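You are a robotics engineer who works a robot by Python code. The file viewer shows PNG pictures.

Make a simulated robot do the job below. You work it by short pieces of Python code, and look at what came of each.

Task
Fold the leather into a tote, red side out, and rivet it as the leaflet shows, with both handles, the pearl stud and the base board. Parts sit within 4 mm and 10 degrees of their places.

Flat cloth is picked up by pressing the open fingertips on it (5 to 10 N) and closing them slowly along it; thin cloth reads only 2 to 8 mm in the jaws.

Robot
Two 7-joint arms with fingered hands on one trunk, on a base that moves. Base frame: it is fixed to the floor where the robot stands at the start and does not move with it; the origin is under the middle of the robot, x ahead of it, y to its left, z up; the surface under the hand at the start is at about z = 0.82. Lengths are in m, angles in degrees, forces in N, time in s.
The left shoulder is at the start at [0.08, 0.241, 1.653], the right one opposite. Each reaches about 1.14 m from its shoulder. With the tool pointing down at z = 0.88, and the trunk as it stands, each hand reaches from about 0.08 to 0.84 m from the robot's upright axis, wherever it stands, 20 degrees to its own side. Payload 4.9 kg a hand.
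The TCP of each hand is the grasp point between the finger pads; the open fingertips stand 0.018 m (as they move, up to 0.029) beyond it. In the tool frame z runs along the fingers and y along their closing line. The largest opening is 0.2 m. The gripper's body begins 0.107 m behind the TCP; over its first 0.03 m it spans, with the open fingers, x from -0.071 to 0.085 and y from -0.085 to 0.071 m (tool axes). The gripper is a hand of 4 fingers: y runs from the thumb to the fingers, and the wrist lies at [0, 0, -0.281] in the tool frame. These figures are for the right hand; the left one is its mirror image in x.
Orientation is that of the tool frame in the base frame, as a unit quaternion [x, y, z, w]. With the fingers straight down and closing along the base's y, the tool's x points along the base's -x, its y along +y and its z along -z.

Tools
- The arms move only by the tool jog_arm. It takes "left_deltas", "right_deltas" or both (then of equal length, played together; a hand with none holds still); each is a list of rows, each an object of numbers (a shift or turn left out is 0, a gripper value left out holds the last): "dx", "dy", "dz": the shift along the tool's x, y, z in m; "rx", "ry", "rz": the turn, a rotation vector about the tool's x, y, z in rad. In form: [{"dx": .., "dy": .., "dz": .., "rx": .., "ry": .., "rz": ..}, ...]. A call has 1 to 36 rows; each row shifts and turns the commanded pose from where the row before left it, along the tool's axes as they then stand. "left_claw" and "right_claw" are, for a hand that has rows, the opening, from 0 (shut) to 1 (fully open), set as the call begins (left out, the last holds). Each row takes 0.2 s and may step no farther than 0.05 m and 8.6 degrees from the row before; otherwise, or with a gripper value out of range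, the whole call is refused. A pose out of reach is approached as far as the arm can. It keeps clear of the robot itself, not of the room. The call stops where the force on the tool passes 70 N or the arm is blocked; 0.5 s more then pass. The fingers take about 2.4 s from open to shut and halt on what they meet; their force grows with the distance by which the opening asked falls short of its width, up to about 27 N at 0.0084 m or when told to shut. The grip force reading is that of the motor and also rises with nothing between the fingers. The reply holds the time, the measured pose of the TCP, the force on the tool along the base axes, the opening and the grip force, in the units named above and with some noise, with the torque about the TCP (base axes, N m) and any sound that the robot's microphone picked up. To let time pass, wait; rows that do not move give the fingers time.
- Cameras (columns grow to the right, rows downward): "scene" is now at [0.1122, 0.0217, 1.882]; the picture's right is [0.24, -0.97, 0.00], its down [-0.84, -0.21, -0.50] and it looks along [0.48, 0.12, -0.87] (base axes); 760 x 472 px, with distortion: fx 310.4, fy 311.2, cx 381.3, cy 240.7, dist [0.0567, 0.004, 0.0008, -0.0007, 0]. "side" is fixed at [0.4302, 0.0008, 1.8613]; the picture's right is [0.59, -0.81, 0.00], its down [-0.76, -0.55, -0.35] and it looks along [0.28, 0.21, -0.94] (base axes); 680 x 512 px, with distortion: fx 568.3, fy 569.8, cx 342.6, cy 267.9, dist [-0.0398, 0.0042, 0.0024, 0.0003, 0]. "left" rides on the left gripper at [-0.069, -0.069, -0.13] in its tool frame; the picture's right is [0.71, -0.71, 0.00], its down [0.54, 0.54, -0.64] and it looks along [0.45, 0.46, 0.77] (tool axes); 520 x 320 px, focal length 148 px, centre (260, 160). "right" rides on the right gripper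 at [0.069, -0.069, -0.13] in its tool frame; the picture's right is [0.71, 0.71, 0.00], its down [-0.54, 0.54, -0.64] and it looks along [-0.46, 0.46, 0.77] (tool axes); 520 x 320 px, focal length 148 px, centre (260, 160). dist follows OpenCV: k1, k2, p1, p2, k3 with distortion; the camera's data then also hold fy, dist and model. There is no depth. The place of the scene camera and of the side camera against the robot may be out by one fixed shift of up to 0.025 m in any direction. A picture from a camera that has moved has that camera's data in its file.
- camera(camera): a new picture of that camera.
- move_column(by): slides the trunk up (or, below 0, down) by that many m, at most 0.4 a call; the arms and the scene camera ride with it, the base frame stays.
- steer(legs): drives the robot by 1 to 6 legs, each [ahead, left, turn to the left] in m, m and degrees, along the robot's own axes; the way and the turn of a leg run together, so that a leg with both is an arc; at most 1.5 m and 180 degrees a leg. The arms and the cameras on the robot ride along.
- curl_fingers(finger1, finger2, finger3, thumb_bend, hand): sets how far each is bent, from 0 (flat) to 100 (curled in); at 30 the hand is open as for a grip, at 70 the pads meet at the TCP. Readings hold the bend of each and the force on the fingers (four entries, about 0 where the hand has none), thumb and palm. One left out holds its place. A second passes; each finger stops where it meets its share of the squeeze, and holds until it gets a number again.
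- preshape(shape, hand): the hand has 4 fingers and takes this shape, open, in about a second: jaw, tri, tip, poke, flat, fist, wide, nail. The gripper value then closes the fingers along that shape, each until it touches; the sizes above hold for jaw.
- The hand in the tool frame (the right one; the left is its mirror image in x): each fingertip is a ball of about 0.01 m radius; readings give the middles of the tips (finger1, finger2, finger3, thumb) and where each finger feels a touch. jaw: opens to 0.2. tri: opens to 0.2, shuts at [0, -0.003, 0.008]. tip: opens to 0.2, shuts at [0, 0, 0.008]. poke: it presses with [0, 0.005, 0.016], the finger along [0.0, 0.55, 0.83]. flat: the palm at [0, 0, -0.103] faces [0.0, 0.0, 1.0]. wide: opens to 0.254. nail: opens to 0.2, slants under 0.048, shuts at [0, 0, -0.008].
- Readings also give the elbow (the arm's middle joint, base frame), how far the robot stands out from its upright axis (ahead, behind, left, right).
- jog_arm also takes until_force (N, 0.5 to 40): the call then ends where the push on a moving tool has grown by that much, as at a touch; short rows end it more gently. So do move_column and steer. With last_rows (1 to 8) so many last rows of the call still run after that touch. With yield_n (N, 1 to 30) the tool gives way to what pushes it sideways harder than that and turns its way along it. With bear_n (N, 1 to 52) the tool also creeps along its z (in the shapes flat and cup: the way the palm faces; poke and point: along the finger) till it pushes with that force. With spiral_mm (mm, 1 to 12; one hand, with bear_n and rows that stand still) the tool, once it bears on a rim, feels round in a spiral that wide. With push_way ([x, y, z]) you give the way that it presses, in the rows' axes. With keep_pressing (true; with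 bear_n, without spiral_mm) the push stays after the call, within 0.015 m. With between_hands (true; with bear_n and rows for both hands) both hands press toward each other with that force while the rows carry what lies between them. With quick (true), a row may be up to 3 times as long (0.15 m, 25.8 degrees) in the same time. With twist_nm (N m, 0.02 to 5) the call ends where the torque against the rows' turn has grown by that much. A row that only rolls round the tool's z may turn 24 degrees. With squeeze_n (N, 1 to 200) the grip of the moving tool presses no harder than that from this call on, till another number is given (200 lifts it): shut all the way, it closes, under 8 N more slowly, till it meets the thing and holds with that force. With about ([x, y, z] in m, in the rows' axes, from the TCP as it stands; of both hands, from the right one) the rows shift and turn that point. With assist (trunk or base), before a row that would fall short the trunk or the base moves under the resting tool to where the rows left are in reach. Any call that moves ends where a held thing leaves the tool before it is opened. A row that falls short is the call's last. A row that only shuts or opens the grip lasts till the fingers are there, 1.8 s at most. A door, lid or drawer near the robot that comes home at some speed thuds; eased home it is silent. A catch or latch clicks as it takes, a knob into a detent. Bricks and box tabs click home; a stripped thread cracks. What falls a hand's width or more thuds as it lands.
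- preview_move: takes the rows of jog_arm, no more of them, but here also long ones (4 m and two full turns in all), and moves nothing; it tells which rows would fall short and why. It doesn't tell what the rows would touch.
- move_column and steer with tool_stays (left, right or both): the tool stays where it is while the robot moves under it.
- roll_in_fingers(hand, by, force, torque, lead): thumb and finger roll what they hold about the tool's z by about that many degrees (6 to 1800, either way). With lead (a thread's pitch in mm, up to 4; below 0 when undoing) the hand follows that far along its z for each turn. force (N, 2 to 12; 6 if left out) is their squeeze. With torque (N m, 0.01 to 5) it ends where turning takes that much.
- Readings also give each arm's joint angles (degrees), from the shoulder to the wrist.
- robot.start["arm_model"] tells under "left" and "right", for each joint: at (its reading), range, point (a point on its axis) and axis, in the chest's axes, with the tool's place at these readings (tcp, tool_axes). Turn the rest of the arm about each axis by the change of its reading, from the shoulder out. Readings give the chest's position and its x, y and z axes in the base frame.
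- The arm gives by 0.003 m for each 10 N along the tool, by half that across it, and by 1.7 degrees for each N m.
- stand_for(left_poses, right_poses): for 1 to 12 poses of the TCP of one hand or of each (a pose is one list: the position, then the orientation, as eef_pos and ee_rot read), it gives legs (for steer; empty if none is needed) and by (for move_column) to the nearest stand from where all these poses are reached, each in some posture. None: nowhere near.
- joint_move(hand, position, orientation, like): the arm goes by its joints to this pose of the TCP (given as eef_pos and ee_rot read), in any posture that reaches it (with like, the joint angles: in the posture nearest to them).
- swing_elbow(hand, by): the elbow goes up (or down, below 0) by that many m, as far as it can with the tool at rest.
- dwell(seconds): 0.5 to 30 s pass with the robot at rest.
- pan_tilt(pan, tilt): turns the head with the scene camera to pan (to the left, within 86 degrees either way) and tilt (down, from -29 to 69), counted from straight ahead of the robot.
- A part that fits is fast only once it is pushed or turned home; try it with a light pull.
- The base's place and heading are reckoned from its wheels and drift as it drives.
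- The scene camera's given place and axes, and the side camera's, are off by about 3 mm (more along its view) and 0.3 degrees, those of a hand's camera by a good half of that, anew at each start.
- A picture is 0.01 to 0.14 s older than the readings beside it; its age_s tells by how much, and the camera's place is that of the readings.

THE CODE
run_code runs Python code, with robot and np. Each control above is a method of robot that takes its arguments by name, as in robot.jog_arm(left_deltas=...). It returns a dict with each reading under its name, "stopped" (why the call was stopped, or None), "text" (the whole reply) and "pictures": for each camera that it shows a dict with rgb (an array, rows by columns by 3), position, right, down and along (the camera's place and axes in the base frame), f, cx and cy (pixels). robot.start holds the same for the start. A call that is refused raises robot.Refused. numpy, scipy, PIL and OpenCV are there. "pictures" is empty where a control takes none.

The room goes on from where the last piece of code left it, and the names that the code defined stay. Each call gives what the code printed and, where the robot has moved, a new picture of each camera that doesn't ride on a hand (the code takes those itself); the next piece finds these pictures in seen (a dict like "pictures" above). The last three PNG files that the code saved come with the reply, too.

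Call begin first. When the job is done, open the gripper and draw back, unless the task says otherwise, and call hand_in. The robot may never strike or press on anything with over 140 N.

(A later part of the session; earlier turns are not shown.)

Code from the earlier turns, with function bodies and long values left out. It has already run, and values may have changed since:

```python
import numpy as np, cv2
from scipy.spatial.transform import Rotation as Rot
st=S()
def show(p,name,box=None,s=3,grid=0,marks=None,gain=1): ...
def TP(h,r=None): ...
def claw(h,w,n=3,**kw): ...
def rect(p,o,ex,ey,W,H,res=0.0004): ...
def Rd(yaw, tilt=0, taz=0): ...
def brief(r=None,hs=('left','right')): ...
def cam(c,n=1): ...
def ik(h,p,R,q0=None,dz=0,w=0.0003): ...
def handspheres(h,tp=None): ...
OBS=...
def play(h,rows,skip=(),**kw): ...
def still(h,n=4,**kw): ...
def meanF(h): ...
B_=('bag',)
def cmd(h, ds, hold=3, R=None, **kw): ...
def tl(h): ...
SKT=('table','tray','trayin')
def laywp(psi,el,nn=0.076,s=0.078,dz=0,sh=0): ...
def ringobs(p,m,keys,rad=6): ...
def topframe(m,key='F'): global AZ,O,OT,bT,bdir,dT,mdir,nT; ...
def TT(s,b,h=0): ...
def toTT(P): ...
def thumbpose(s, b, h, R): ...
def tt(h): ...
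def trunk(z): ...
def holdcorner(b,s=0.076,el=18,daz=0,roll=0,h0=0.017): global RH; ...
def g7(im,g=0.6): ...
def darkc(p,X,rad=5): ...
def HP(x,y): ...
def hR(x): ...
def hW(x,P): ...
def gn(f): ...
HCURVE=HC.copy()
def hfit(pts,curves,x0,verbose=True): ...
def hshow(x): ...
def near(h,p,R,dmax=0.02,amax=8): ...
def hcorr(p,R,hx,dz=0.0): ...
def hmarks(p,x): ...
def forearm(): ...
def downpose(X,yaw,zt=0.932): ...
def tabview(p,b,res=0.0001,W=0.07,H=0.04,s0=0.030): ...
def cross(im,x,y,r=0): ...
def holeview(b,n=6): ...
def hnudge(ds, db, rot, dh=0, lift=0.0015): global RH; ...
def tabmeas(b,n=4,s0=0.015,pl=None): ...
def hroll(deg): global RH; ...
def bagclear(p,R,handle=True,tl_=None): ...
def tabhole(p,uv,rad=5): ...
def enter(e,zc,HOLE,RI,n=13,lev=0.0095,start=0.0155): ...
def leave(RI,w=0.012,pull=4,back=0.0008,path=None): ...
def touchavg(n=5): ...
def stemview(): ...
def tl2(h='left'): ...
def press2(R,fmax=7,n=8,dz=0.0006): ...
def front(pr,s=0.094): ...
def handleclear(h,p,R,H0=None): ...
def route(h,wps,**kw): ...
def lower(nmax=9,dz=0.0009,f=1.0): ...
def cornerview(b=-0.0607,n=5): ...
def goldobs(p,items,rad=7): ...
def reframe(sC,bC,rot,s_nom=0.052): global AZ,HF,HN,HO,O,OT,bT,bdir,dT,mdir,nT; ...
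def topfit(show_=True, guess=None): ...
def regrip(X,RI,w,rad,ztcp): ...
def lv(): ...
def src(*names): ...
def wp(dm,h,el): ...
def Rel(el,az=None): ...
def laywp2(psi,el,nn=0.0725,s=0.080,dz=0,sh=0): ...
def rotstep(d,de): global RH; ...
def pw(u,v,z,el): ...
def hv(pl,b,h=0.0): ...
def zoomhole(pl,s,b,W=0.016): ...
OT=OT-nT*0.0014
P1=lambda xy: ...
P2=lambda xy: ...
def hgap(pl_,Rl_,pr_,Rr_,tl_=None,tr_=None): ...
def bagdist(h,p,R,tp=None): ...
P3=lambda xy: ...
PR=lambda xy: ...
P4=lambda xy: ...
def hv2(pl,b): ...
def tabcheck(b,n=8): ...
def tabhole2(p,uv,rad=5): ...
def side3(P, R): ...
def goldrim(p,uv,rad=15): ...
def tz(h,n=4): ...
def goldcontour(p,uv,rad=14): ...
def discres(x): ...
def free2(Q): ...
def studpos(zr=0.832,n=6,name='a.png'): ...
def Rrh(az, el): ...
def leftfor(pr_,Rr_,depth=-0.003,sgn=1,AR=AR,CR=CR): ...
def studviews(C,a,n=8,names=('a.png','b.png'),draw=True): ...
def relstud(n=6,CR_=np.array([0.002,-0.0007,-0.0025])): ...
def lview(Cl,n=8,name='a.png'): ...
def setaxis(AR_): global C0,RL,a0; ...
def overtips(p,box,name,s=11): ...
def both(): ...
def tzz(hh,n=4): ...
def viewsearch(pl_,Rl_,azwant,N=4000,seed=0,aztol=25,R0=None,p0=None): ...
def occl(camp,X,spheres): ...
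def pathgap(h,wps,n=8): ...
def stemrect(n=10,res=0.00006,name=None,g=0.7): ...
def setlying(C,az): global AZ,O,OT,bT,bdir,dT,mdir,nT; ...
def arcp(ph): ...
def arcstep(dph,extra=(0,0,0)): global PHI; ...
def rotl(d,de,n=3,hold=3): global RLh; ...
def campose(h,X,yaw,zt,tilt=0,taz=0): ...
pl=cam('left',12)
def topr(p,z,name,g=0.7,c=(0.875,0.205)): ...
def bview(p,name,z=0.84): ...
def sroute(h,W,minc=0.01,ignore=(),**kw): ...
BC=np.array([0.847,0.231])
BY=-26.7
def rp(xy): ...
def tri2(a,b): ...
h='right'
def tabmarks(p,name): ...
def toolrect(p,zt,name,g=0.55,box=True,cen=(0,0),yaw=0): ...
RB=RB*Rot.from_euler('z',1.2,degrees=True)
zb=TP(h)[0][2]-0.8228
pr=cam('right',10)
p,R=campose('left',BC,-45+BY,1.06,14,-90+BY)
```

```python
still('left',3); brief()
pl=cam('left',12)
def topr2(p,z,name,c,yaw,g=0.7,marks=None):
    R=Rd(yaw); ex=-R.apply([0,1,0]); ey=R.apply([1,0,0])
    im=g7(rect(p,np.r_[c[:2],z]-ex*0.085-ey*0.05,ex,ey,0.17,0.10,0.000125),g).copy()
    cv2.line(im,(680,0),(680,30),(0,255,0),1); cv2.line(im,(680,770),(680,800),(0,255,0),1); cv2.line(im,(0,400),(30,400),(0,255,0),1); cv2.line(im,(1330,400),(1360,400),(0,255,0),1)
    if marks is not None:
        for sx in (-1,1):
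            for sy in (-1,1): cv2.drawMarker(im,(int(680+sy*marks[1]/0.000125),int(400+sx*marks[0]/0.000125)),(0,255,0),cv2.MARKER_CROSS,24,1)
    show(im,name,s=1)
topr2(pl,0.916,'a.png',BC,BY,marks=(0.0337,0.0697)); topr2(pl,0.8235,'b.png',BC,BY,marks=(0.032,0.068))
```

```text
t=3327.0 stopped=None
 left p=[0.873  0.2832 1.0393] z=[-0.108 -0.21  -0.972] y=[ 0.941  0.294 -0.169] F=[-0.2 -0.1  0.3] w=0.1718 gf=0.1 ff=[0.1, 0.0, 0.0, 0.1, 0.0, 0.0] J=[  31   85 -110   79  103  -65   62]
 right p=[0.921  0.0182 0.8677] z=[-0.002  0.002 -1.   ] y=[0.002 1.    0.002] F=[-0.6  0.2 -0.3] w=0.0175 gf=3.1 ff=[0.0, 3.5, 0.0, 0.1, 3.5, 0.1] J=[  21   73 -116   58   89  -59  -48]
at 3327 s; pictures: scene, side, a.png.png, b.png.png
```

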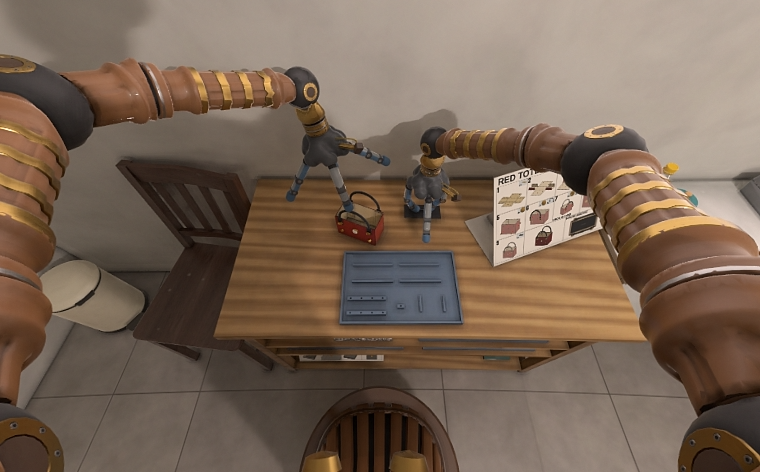

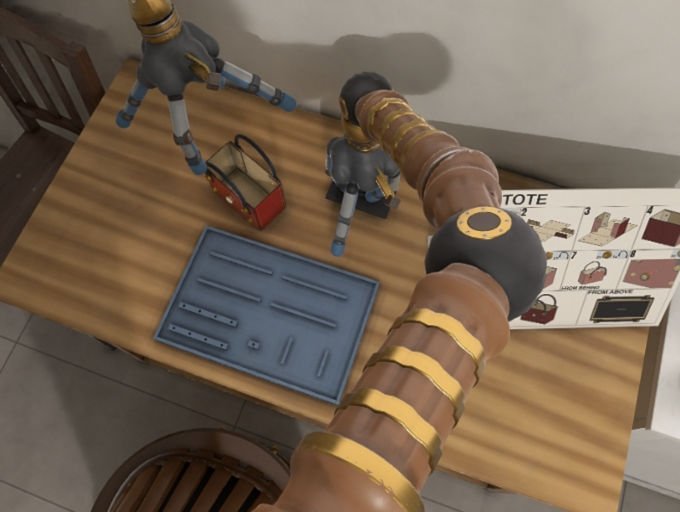

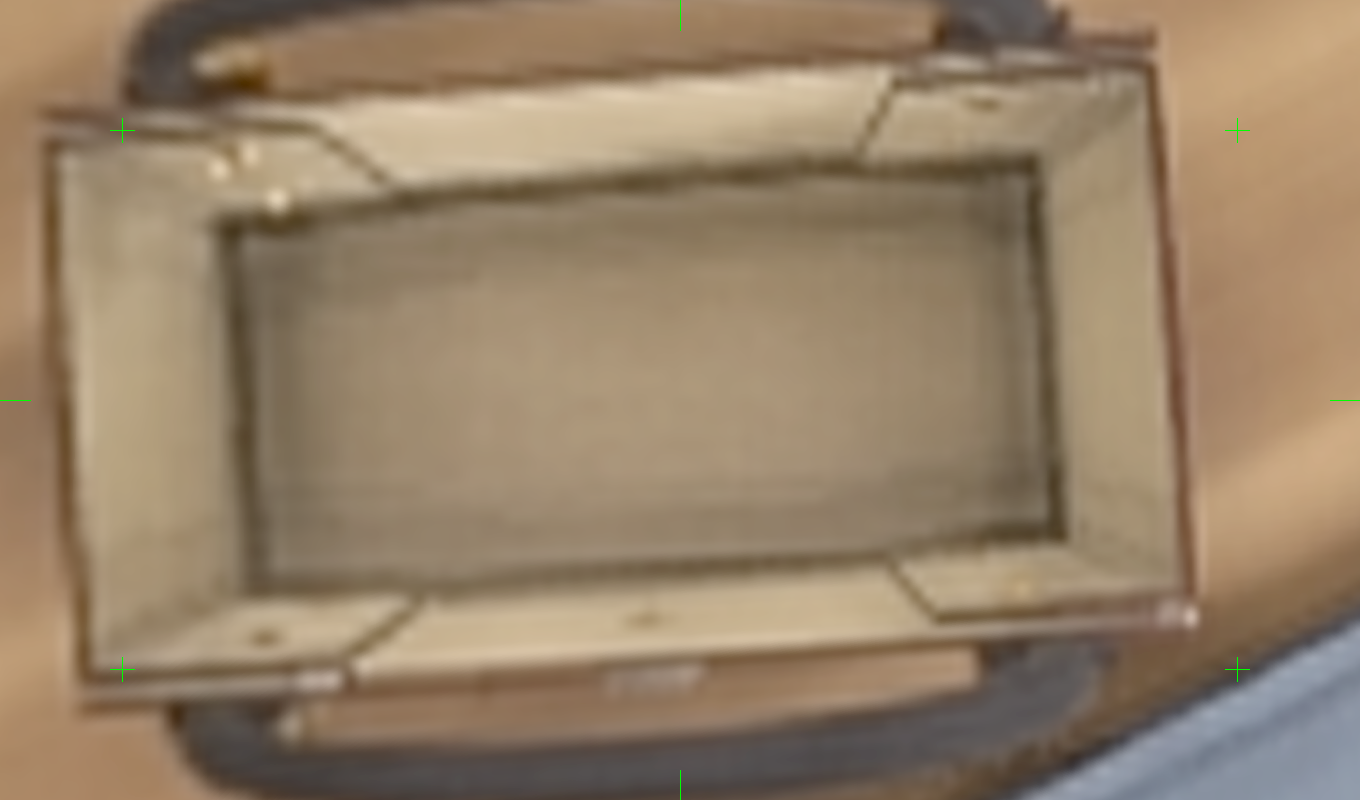

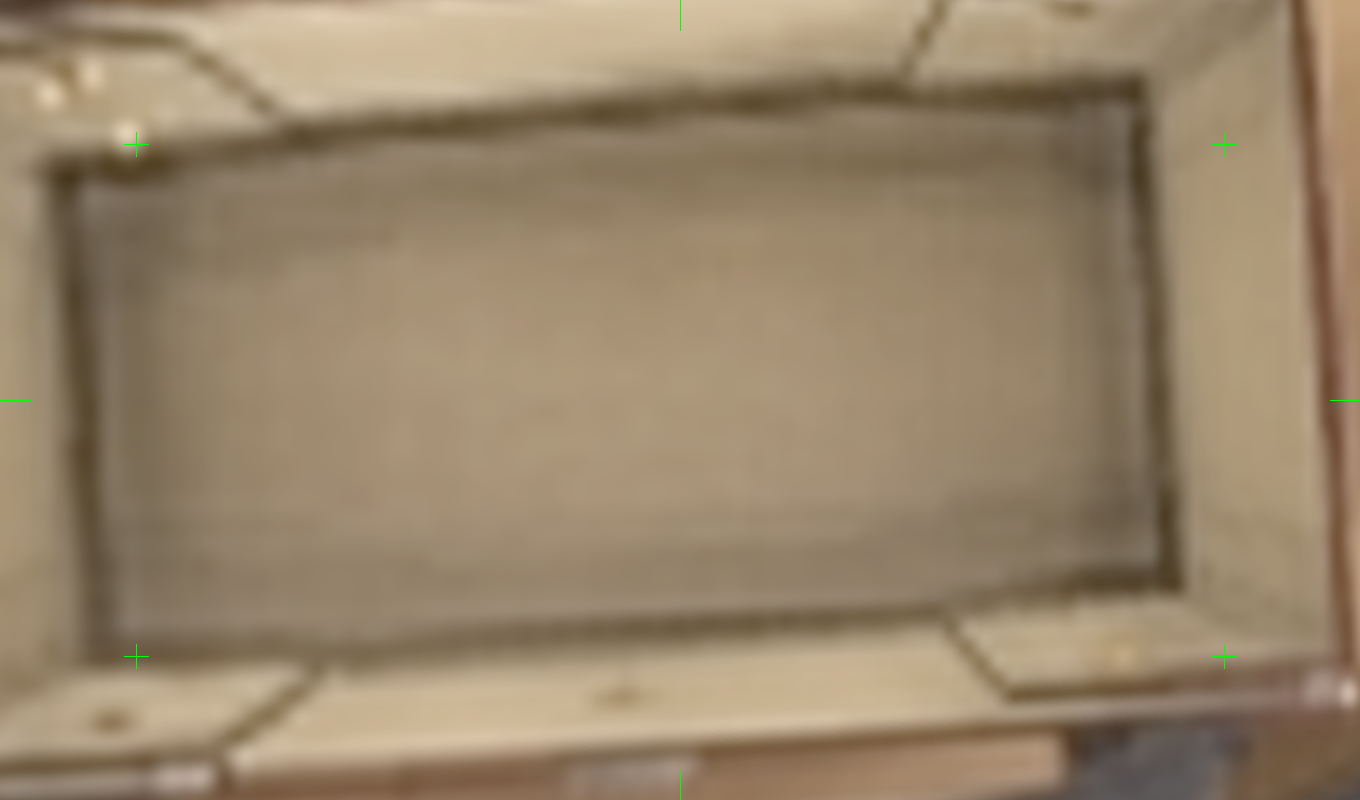

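```python
R_=Rd(BY); BC=(np.r_[BC,0]+R_.apply([-0.0033,0.00775,0]))[:2]; BY=BY+4.1; print(BC,BY)
OBS['bag']=((BC[0],BC[1],0.90),Rot.from_euler('z',BY,degrees=True),(0.046,0.074,0.083))
sroute('left',[(np.array([0.80,0.45,1.10]),Rd(-60)),(np.array([0.66,0.58,1.06]),Rd(-60,10,0))],minc=0.02,step=0.035)
BOFF=np.array([0.0013,0.001,0]); RD=Rd(BY+0.5); PD=(np.r_[BC,0]-RD.apply(BOFF))[:2]
q=ik(h,np.r_[PD,0.88],RD,q0=np.array(st.r['right_joint angles'])); print(q)
sroute(h,[(np.array([0.90,0.02,1.025]),Rd(0)),(np.r_[PD,1.025],RD)],minc=0.015,step=0.015,ang=3)
brief(hs=h); print(tz(h,3))
pr=cam('right',10); show(pr,'a.png',None,2); toolrect(pr,0.0223,'b.png'); topr2(pr,0.916,'c.png',BC,BY,marks=(0.0337,0.069))
```

```text
[0.8534 0.2364] -22.6
[(0.09, {}), (0.2629, {})]
route gap 0.105
(array([   3.5172,   73.1382, -113.3097,   59.0194,   86.3787,  -61.6514,   -7.6136]), np.float64(2.7133285563245163e-06), np.float64(0.001028886639370902))
[(0.3925, {'wall': 0.033, 'table': 0.04, 'tray': 0.04, 'trayin': 0.046}), (0.1553, {'bag': 0.023})]
route gap 0.155
t=3336.1 stopped=None
 right p=[0.8537 0.237  1.0249] z=[ 0.003 -0.003 -1.   ] y=[ 0.376  0.927 -0.002] F=[-0.7  0.  -0.9] w=0.0184 gf=3.0 ff=[0.0, 3.9, 0.0, 0.0, 3.9, 0.0] J=[   9   86 -111   75   91  -68   -1]
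[ 0.0008  0.013   0.0088  0.0018 -0.0114  0.0081]
at 3337 s; pictures: scene, side, a.png.png, b.png.png, c.png.png
```

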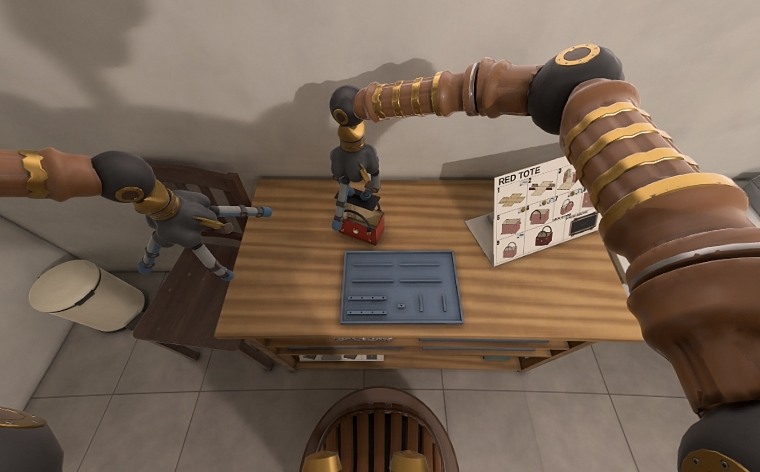

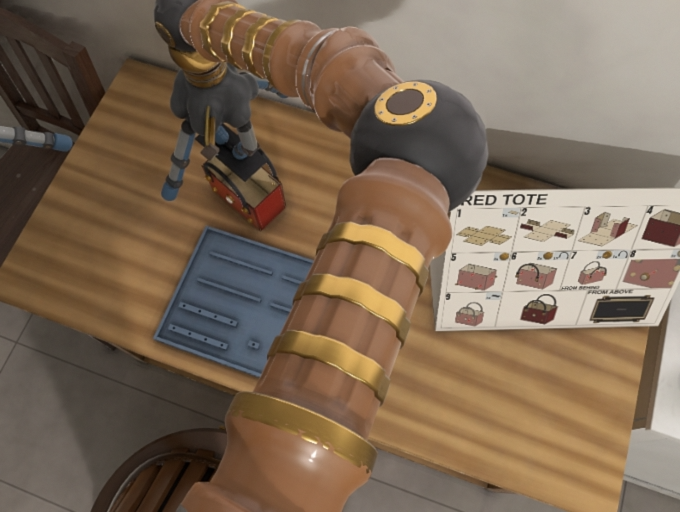

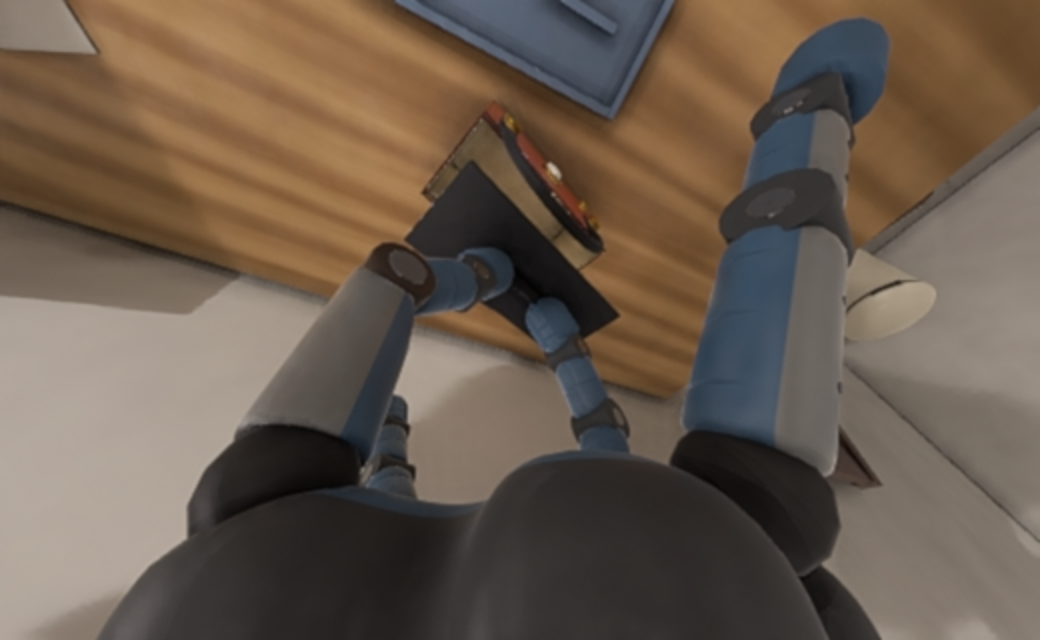

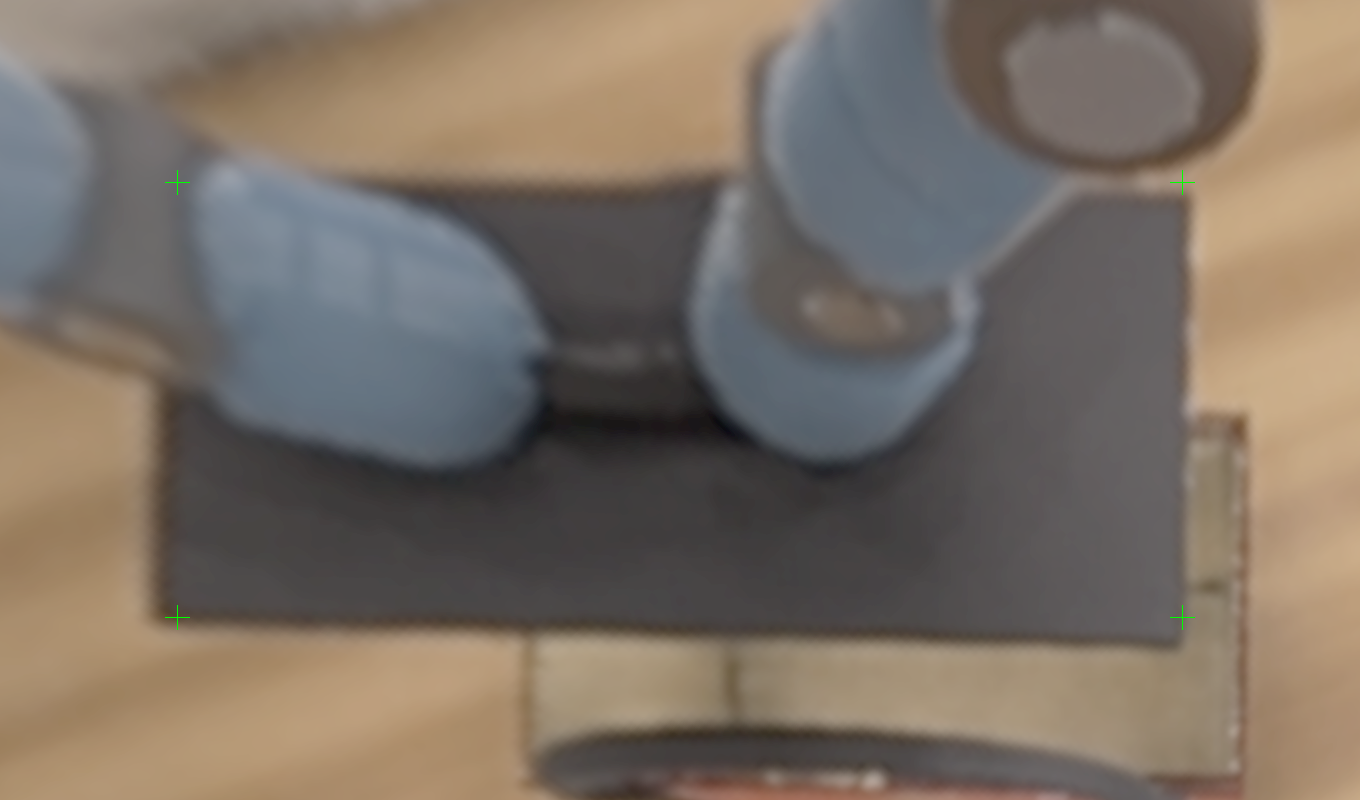

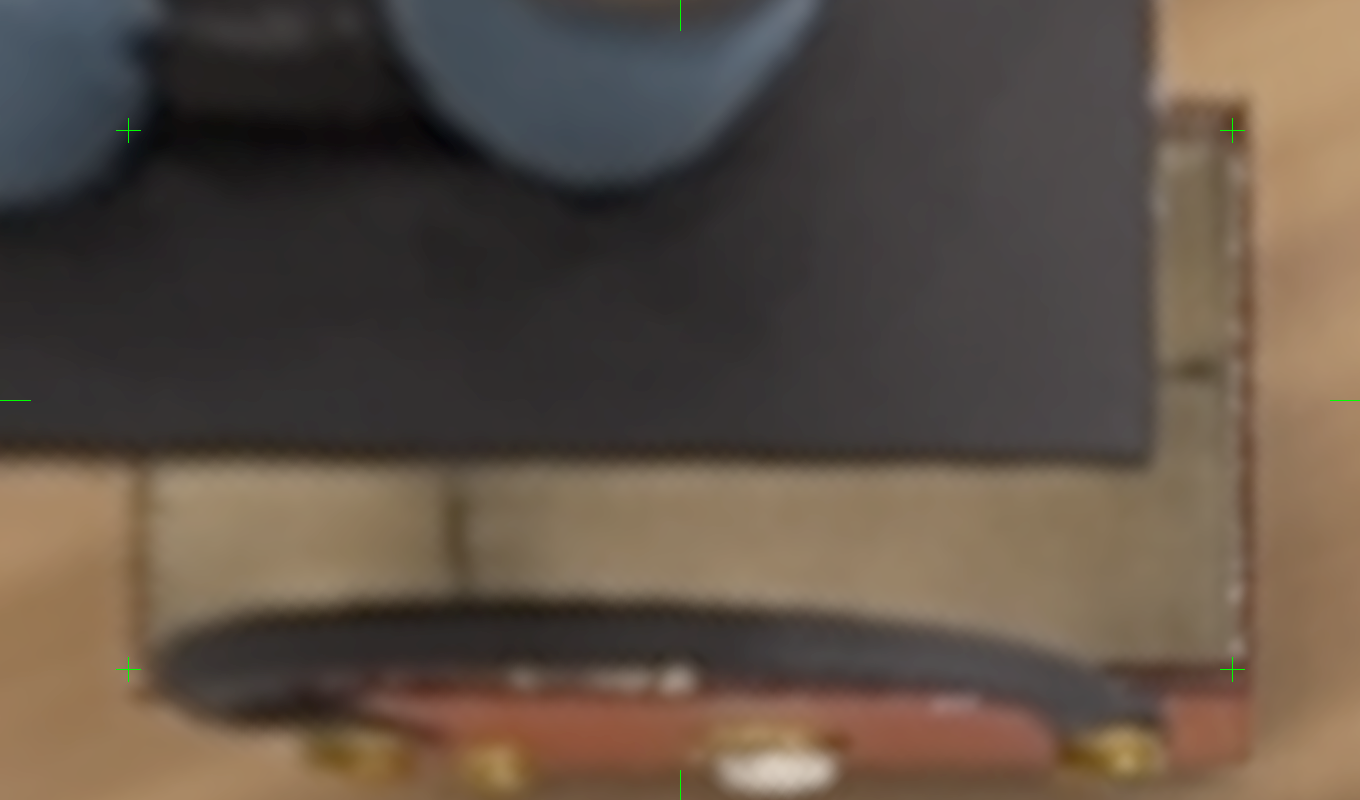

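```python
play(h,[dict(rz=float(np.radians(-0.6))),dict(dx=0)],skip=B_); RD=Rd(BY+1.1)
p=TP(h)[0]; tgt=(np.r_[BC,0]+Rd(BY).apply([0,-0.0008,0])-RD.apply(BOFF))[:2]; print(tgt-p[:2])
cmd(h,[np.r_[tgt-p[:2],-0.005]]+[(0,0,-0.008)]*3,R=RD,skip=B_); tl(h)
for i in range(3):
    dz=(0.944-TP(h)[0][2])/(3-i); cmd(h,[(0,0,dz/3)]*3,R=RD,skip=B_); tl(h); assert meanF(h)[2]<1.0
brief(hs=h)
pr=cam('right',12); topr2(pr,0.916,'a.png',BC,BY,marks=(0.0337,0.069)); topr2(pr,TP(h)[0][2]-0.0215,'b.png',BC,BY,marks=(0.0275,0.064))
```

```text
[ 0.0009 -0.0025]
z 0.9956 [0.8537 0.2336] F [-0.   0.5 -0.2] ff 4.0 4.0 w 0.0184 touch [0.0016, 0.0126, 0.0088] [0.0019, -0.0108, 0.0074]
z 0.9774 [0.8552 0.2338] F [ 0.1  0.1 -0.2] ff 3.9 3.9 w 0.0184 touch [0.0013, 0.0131, 0.0092] [0.0017, -0.0113, 0.0077]
z 0.9611 [0.8554 0.2325] F [-0.1 -0.1 -0.3] ff 4.0 3.8 w 0.0184 touch [0.0016, 0.0131, 0.0092] [0.0014, -0.0111, 0.0084]
z 0.9455 [0.8537 0.2331] F [ 0.2 -0.  -0.4] ff 3.8 3.7 w 0.0165 touch [0.0016, 0.0127, 0.0093] [0.0019, -0.0107, 0.0097]
t=3342.9 stopped=None
 right p=[0.8537 0.2331 0.9455] z=[ 0.003 -0.003 -1.   ] y=[ 0.365  0.931 -0.002] F=[ 0.8  0.5 -0.4] w=0.0165 gf=2.9 ff=[0.1, 3.8, 0.1, 0.0, 3.7, 0.1] J=[   7   79 -113   68   88  -64   -4]
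at 3343 s; pictures: scene, side, a.png.png, b.png.png
```

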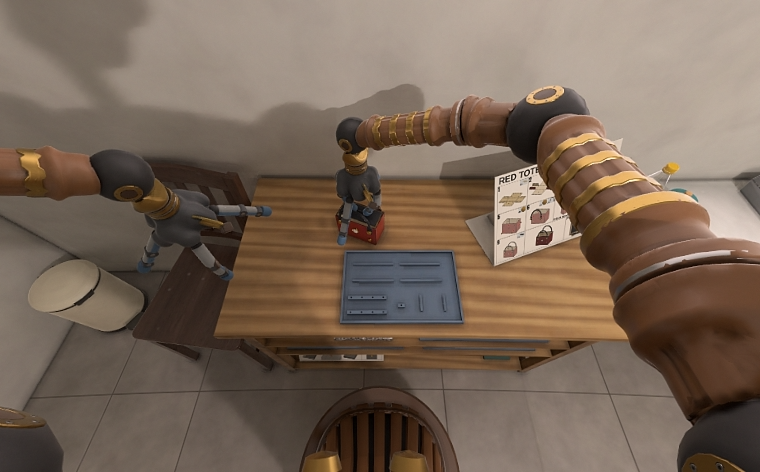

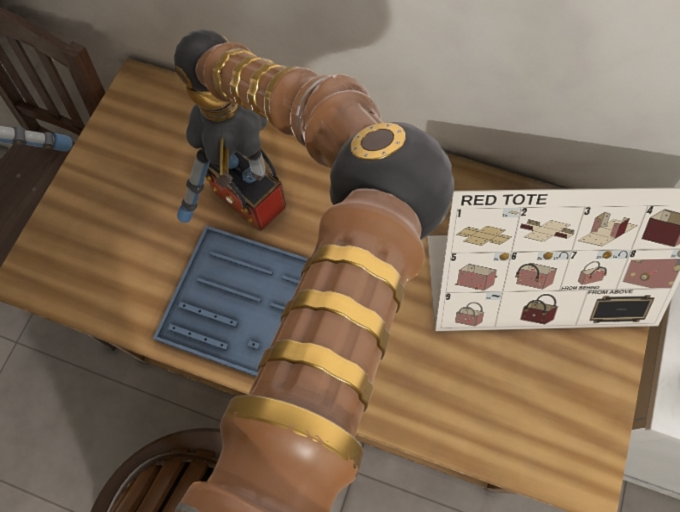

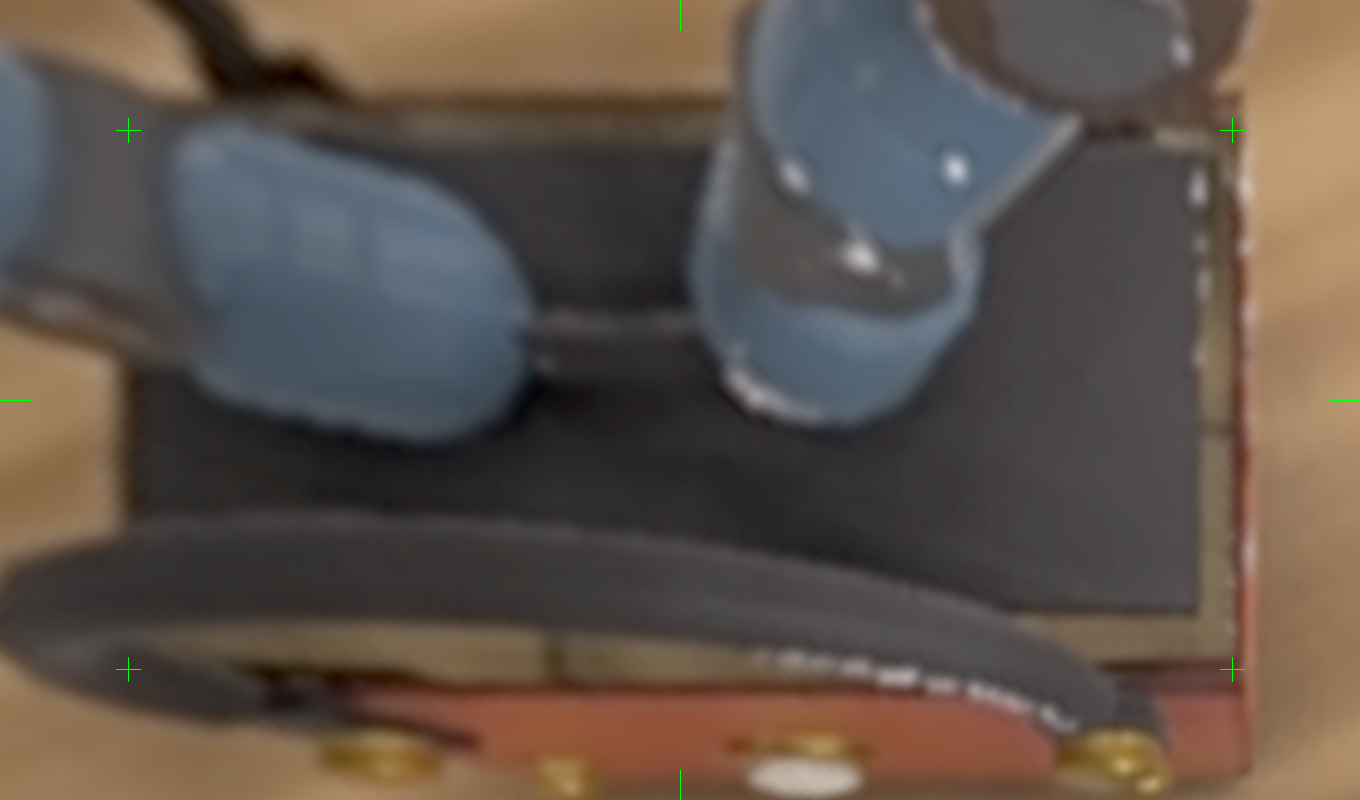

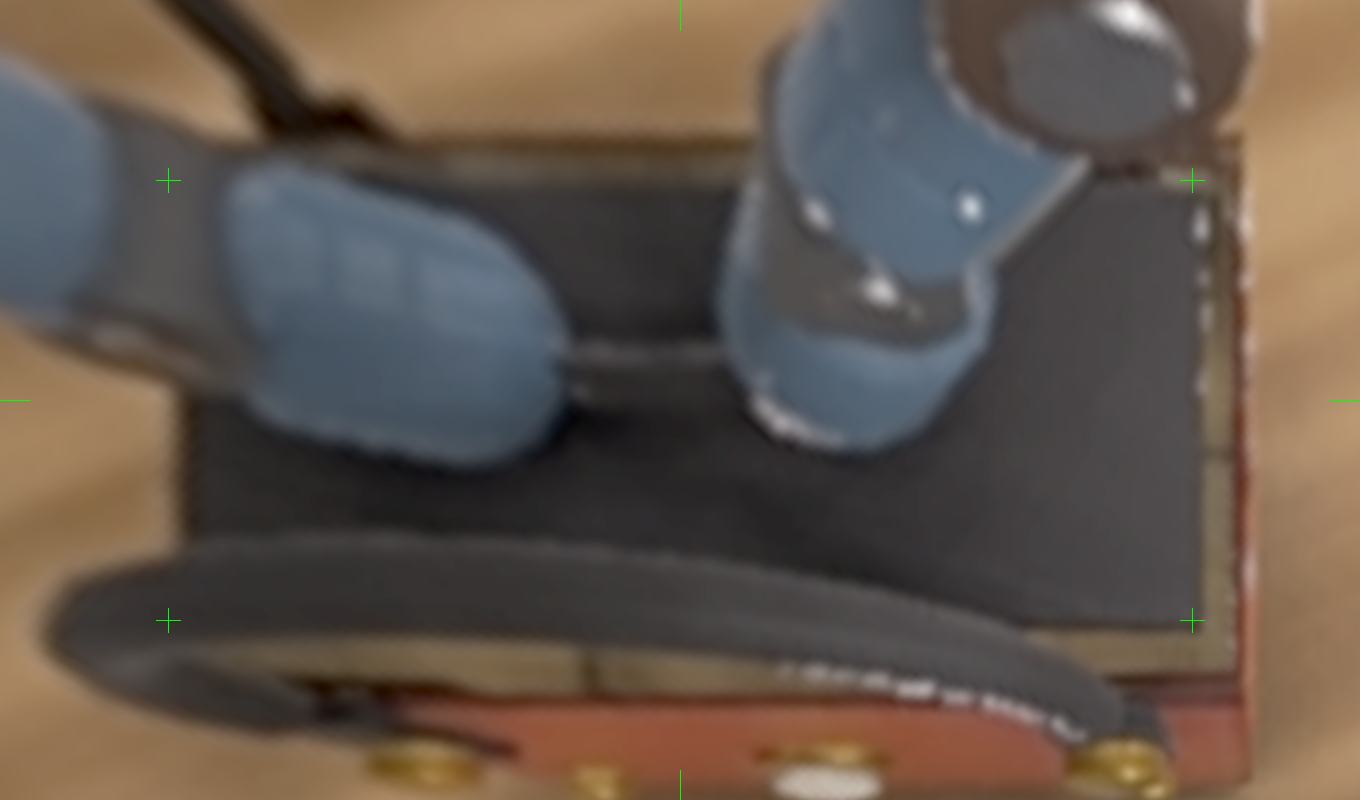

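```python
Rb=Rd(BY)
cmd(h,[Rb.apply([-0.0016,0.0006,0]),(0,0,-0.004),(0,0,-0.0035)],R=RD,hold=4,skip=B_); tl(h)
pr=cam('right',12); topr2(pr,0.916,'a.png',BC,BY,marks=(0.0337,0.069))
def baggap(z,tp=None):
    C,r=handspheres('right',tt('right') if tp is None else tp); r=np.array(r); W=np.c_[C[:,0],C[:,1],z-C[:,2]]
    E=np.vstack([np.c_[np.linspace(-0.036,0.036,20),np.full(20,s*0.069),np.full(20,0.916)] for s in (-1,1)])
    Hc=hW(np.r_[TT(0.0757,0,0.002),0,0,0],HCURVE); q=np.c_[(Hc-OT)@dT,(Hc-OT)@bT,(Hc-OT)@nT]
    H=np.vstack([np.c_[s*(0.0373+q[:,2]),q[:,1],0.8222+q[:,0]] for s in (-1,1)])
    f=lambda P:(np.linalg.norm(W[:,None]-P[None],axis=2).min(1)-r)
    a=f(E)-0.0013; b=f(H)-0.0035; return round(a.min(),4),C[a.argmin()].round(3).tolist(),round(b.min(),4),C[b.argmin()].round(3).tolist()
for z in (0.90,0.89,0.885,0.88,0.875): print(z,baggap(z))
```

```text
z 0.9360 [0.8551 0.2326] F [-0.2  0.1 -0.3] ff 3.8 3.7 w 0.0165 touch [0.001, 0.0132, 0.0087] [0.002, -0.0108, 0.0089]
0.9 (np.float64(0.0111), [0.0, 0.05, -0.029], np.float64(0.0179), [0.057, 0.0, -0.11])
0.89 (np.float64(0.0075), [0.0, 0.05, -0.029], np.float64(0.0094), [0.035, 0.0, -0.135])
0.885 (np.float64(0.0074), [0.0, 0.057, -0.048], np.float64(0.0044), [0.035, 0.0, -0.135])
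0.88 (np.float64(0.0035), [0.0, 0.057, -0.048], np.float64(-0.0005), [0.035, 0.0, -0.135])
0.875 (np.float64(0.0004), [0.0, 0.057, -0.048], np.float64(-0.0055), [0.035, 0.0, -0.135])
at 3344 s; pictures: scene, side, a.png.png
```

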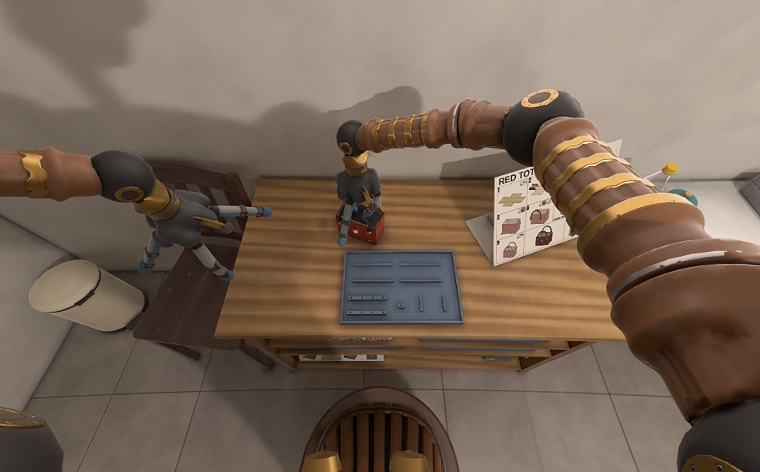

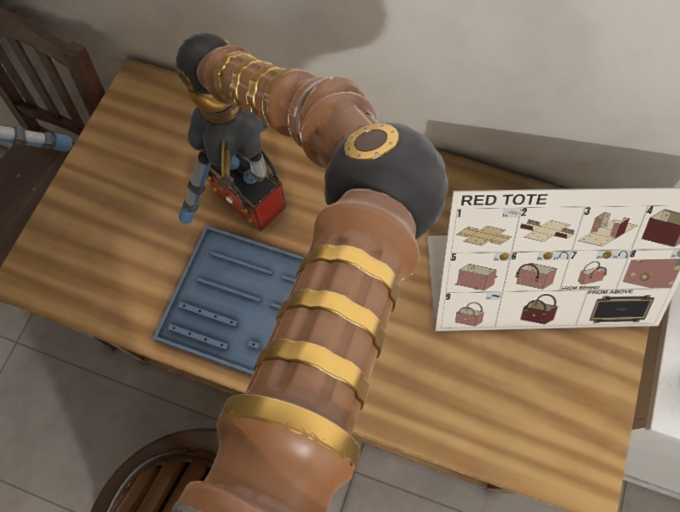

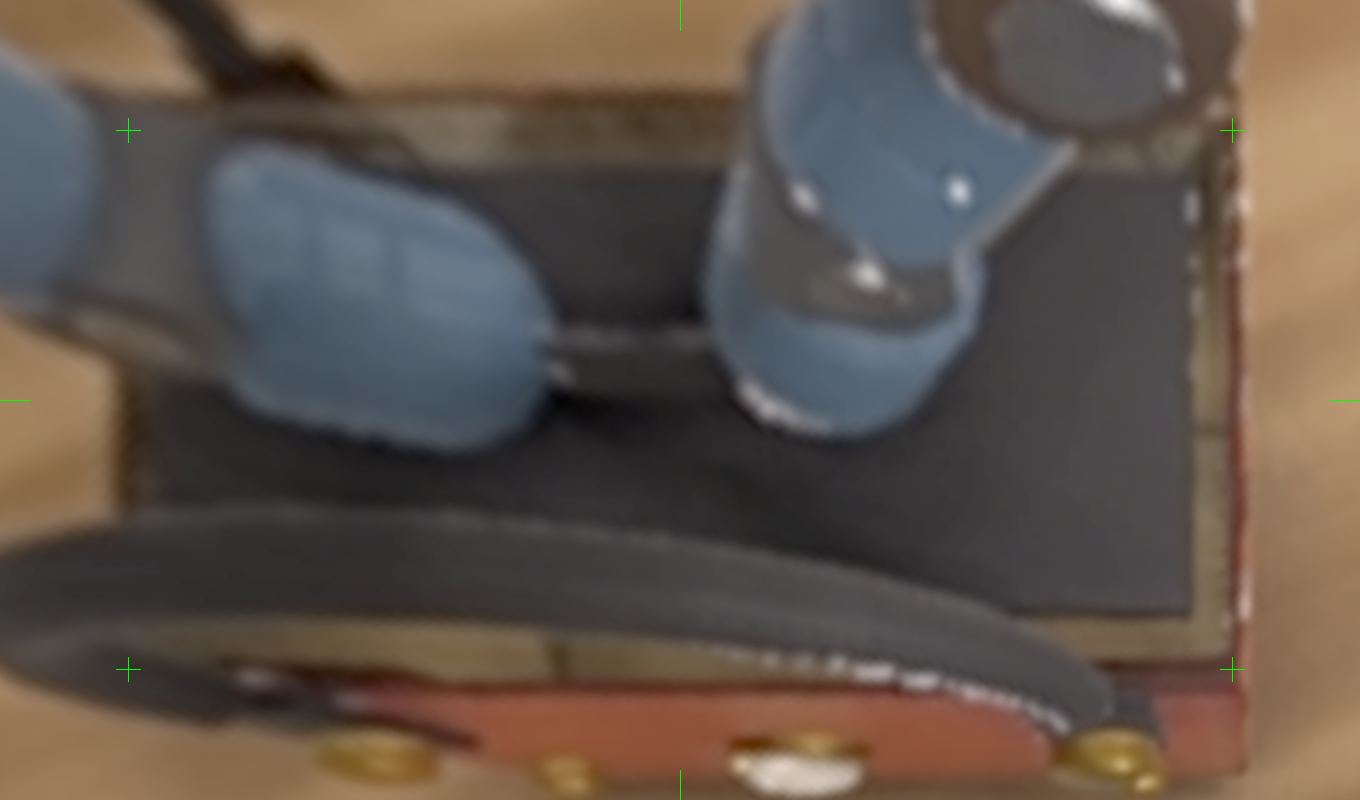

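```python
def chk():
    ff=st.r['right_finger forces']; F=meanF(h); print('z %.4f'%TP(h)[0][2],TP(h)[0][:2],F.round(1),ff,st.r['right_touch'][1],st.r['right_touch'][3])
    return ff[0]>0.4 or ff[2]>0.4 or ff[5]>0.4 or F[2]>0.7 or abs(ff[1]-ff[4])>0.9
bad=False
for i in range(8):
    cmd(h,[(0,0,-0.0028)]*2,R=RD,hold=4,skip=B_)
    if chk(): bad=True; break
while not bad and TP(h)[0][2]>0.8795:
    cmd(h,[(0,0,-0.0012)],R=RD,hold=4,skip=B_); bad=chk()
print(bad)
pr=cam('right',10); show(pr,'a.png',None,2); topr2(pr,0.916,'b.png',BC,BY,marks=(0.0337,0.069))
```

```text
z 0.9304 [0.856  0.2333] [ 0.1  0.1 -0.4] [0.0, 4.0, 0.0, 0.1, 3.9, 0.0] [0.0008, 0.0128, 0.0094] [0.002, -0.0107, 0.0091]
z 0.9235 [0.8561 0.2333] [-0.2 -0.  -0.5] [0.1, 4.1, 0.0, 0.0, 4.1, 0.1] [0.0014, 0.0128, 0.0087] [0.0017, -0.0111, 0.0091]
z 0.9197 [0.8576 0.2332] [-0.2 -0.1 -0.1] [0.0, 4.2, 0.1, 0.0, 3.9, 0.0] [0.0021, 0.0129, 0.0094] [0.002, -0.0112, 0.0095]
z 0.9142 [0.8561 0.2332] [ 0.2  0.1 -0.3] [0.1, 4.1, 0.1, 0.0, 3.9, 0.0] [0.0031, 0.0129, 0.0097] [0.0022, -0.0104, 0.009]
z 0.9084 [0.8557 0.2329] [ 0.2  0.  -0.2] [0.0, 4.2, 0.0, 0.1, 4.0, 0.0] [0.0021, 0.0132, 0.0096] [0.0022, -0.0113, 0.0095]
z 0.9028 [0.8548 0.232 ] [-0.3 -0.1 -0.5] [0.0, 4.0, 0.0, 0.0, 3.9, 0.0] [0.0015, 0.012, 0.0095] [0.0025, -0.0107, 0.0068]
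z 0.8963 [0.8558 0.2329] [ 0.5  0.1 -0.3] [0.0, 4.1, 0.0, 0.1, 3.9, 0.0] [0.002, 0.0126, 0.009] [0.0024, -0.0114, 0.009]
z 0.8906 [0.8557 0.2331] [ 0.1  0.1 -0.4] [0.0, 4.1, 0.0, 0.0, 4.0, 0.0] [0.0024, 0.0127, 0.0087] [0.0018, -0.0109, 0.0078]
z 0.8906 [0.8557 0.2332] [-0.3 -0.2 -0.4] [0.0, 4.1, 0.0, 0.0, 3.9, 0.1] [0.0018, 0.0122, 0.0091] [0.0023, -0.0112, 0.0077]
z 0.8891 [0.856  0.2332] [-0.2  0.2 -0.3] [0.0, 4.1, 0.0, 0.1, 3.9, 0.0] [0.0015, 0.0129, 0.0083] [0.0017, -0.0111, 0.0074]
z 0.8881 [0.8559 0.2314] [-0.   0.1 -0.4] [0.1, 4.1, 0.0, 0.0, 4.0, 0.0] [0.0021, 0.0134, 0.0091] [0.0024, -0.0113, 0.0077]
z 0.8867 [0.8563 0.2327] [-0.1 -0.2 -0.3] [0.0, 4.1, 0.0, 0.1, 3.9, 0.0] [0.0025, 0.0124, 0.0088] [0.0024, -0.0106, 0.0077]
z 0.8854 [0.8562 0.2326] [-0.   0.  -0.2] [0.0, 4.1, 0.0, 0.0, 3.9, 0.1] [0.0014, 0.0131, 0.0084] [0.0022, -0.0113, 0.0081]
z 0.8837 [0.8556 0.2328] [ 0.3  0.2 -0.3] [0.1, 4.1, 0.0, 0.0, 3.9, 0.0] [0.0018, 0.0126, 0.0085] [0.0018, -0.0111, 0.0085]
z 0.8828 [0.8558 0.2326] [ 0.   0.2 -0.2] [0.0, 4.1, 0.1, 0.0, 4.0, 0.0] [0.0018, 0.0121, 0.009] [0.0022, -0.0109, 0.0085]
z 0.8826 [0.8561 0.2326] [-0.  -0.5 -0.4] [0.0, 4.0, 0.0, 0.0, 3.9, 0.0] [0.0017, 0.0129, 0.01] [0.002, -0.0118, 0.0081]
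z 0.8806 [0.8566 0.2326] [ 0.1  0.1 -0.4] [0.0, 4.1, 0.0, 0.0, 4.0, 0.0] [0.0025, 0.0126, 0.0085] [0.0012, -0.011, 0.0087]
z 0.8793 [0.8558 0.2321] [ 0.   0.2 -0.7] [0.0, 4.1, 0.1, 0.0, 3.8, 0.1] [0.0021, 0.0126, 0.0085] [0.0018, -0.0118, 0.0086]
False
at 3366 s; pictures: scene, side, a.png.png, b.png.png
```

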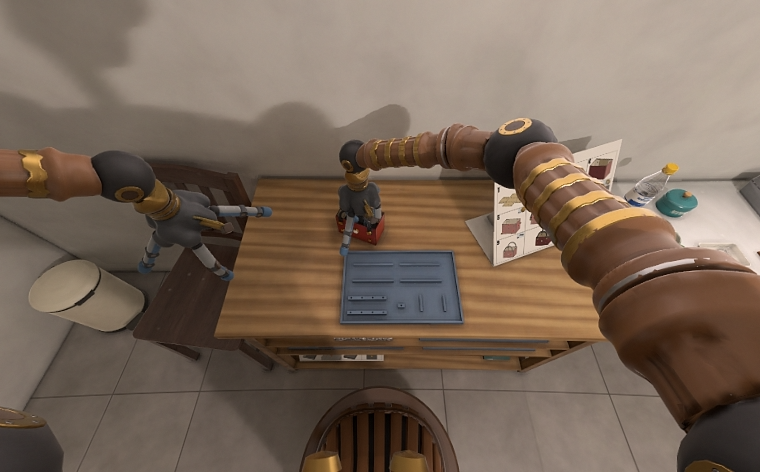

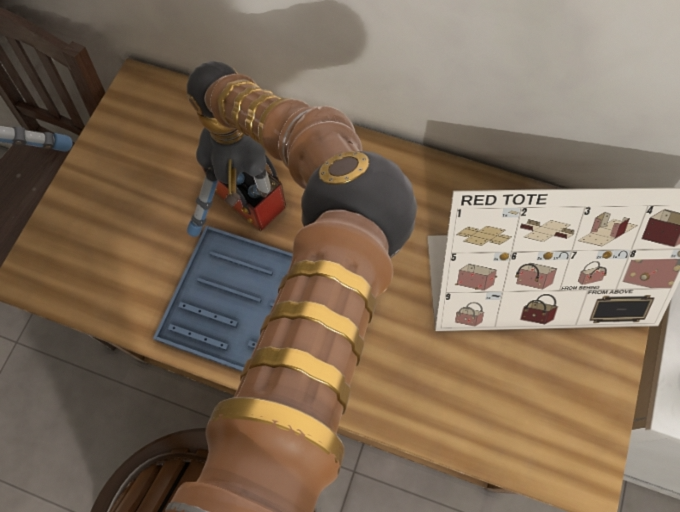

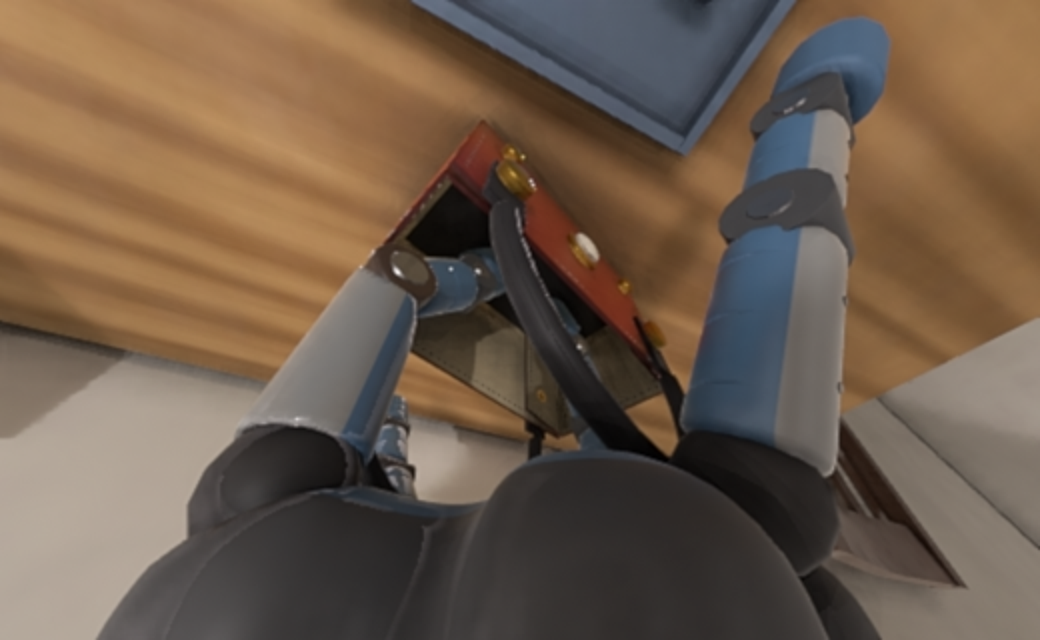

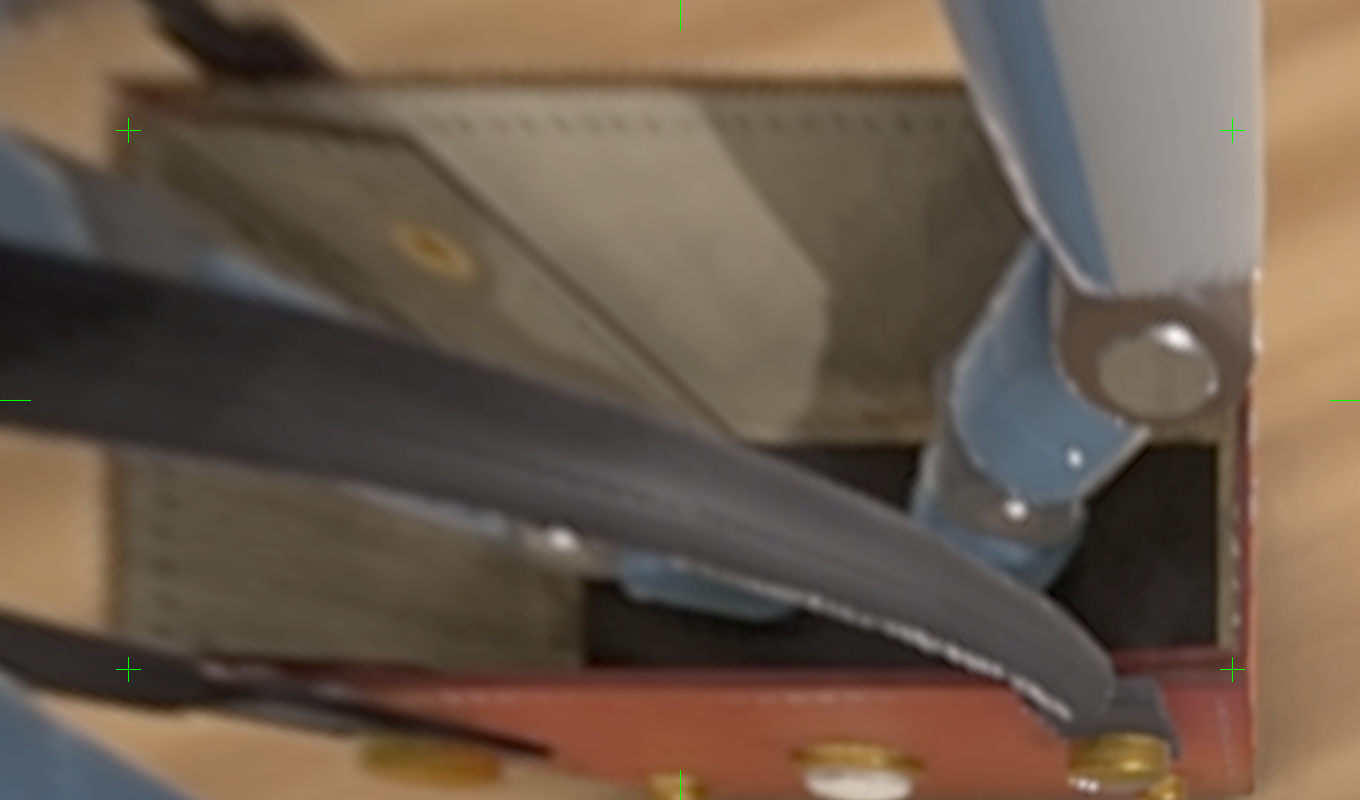

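```python
bad=False
while not bad and TP(h)[0][2]>0.866:
    cmd(h,[(0,0,-0.0012)],R=RD,hold=4,skip=B_); bad=chk() or meanF(h)[2]>0.4
print(bad, st.r['right_touch'], tt(h).round(4))
pr=cam('right',10); show(pr,'a.png',None,2); topr2(pr,0.916,'b.png',BC,BY,marks=(0.0337,0.069))
```

```text
z 0.8770 [0.856  0.2324] [-0.2  0.1 -0.3] [0.1, 4.0, 0.0, 0.1, 4.2, 0.1] [0.0014, 0.0126, 0.0094] [0.0022, -0.0114, 0.0078]
z 0.8754 [0.856  0.2329] [0.3 0.1 0.4] [0.0, 4.2, 0.0, 0.0, 4.2, 0.0] [0.0022, 0.0129, 0.0087] [0.002, -0.0109, 0.0079]
True [None, [0.0022, 0.0129, 0.0087], None, [0.002, -0.0109, 0.0079]] [[ 0.1343  0.0002 -0.004 ]
 [ 0.0002  0.0214  0.0088]
 [-0.1317 -0.     -0.0033]
 [-0.     -0.0188  0.008 ]]
at 3368 s; pictures: scene, side, a.png.png, b.png.png
```

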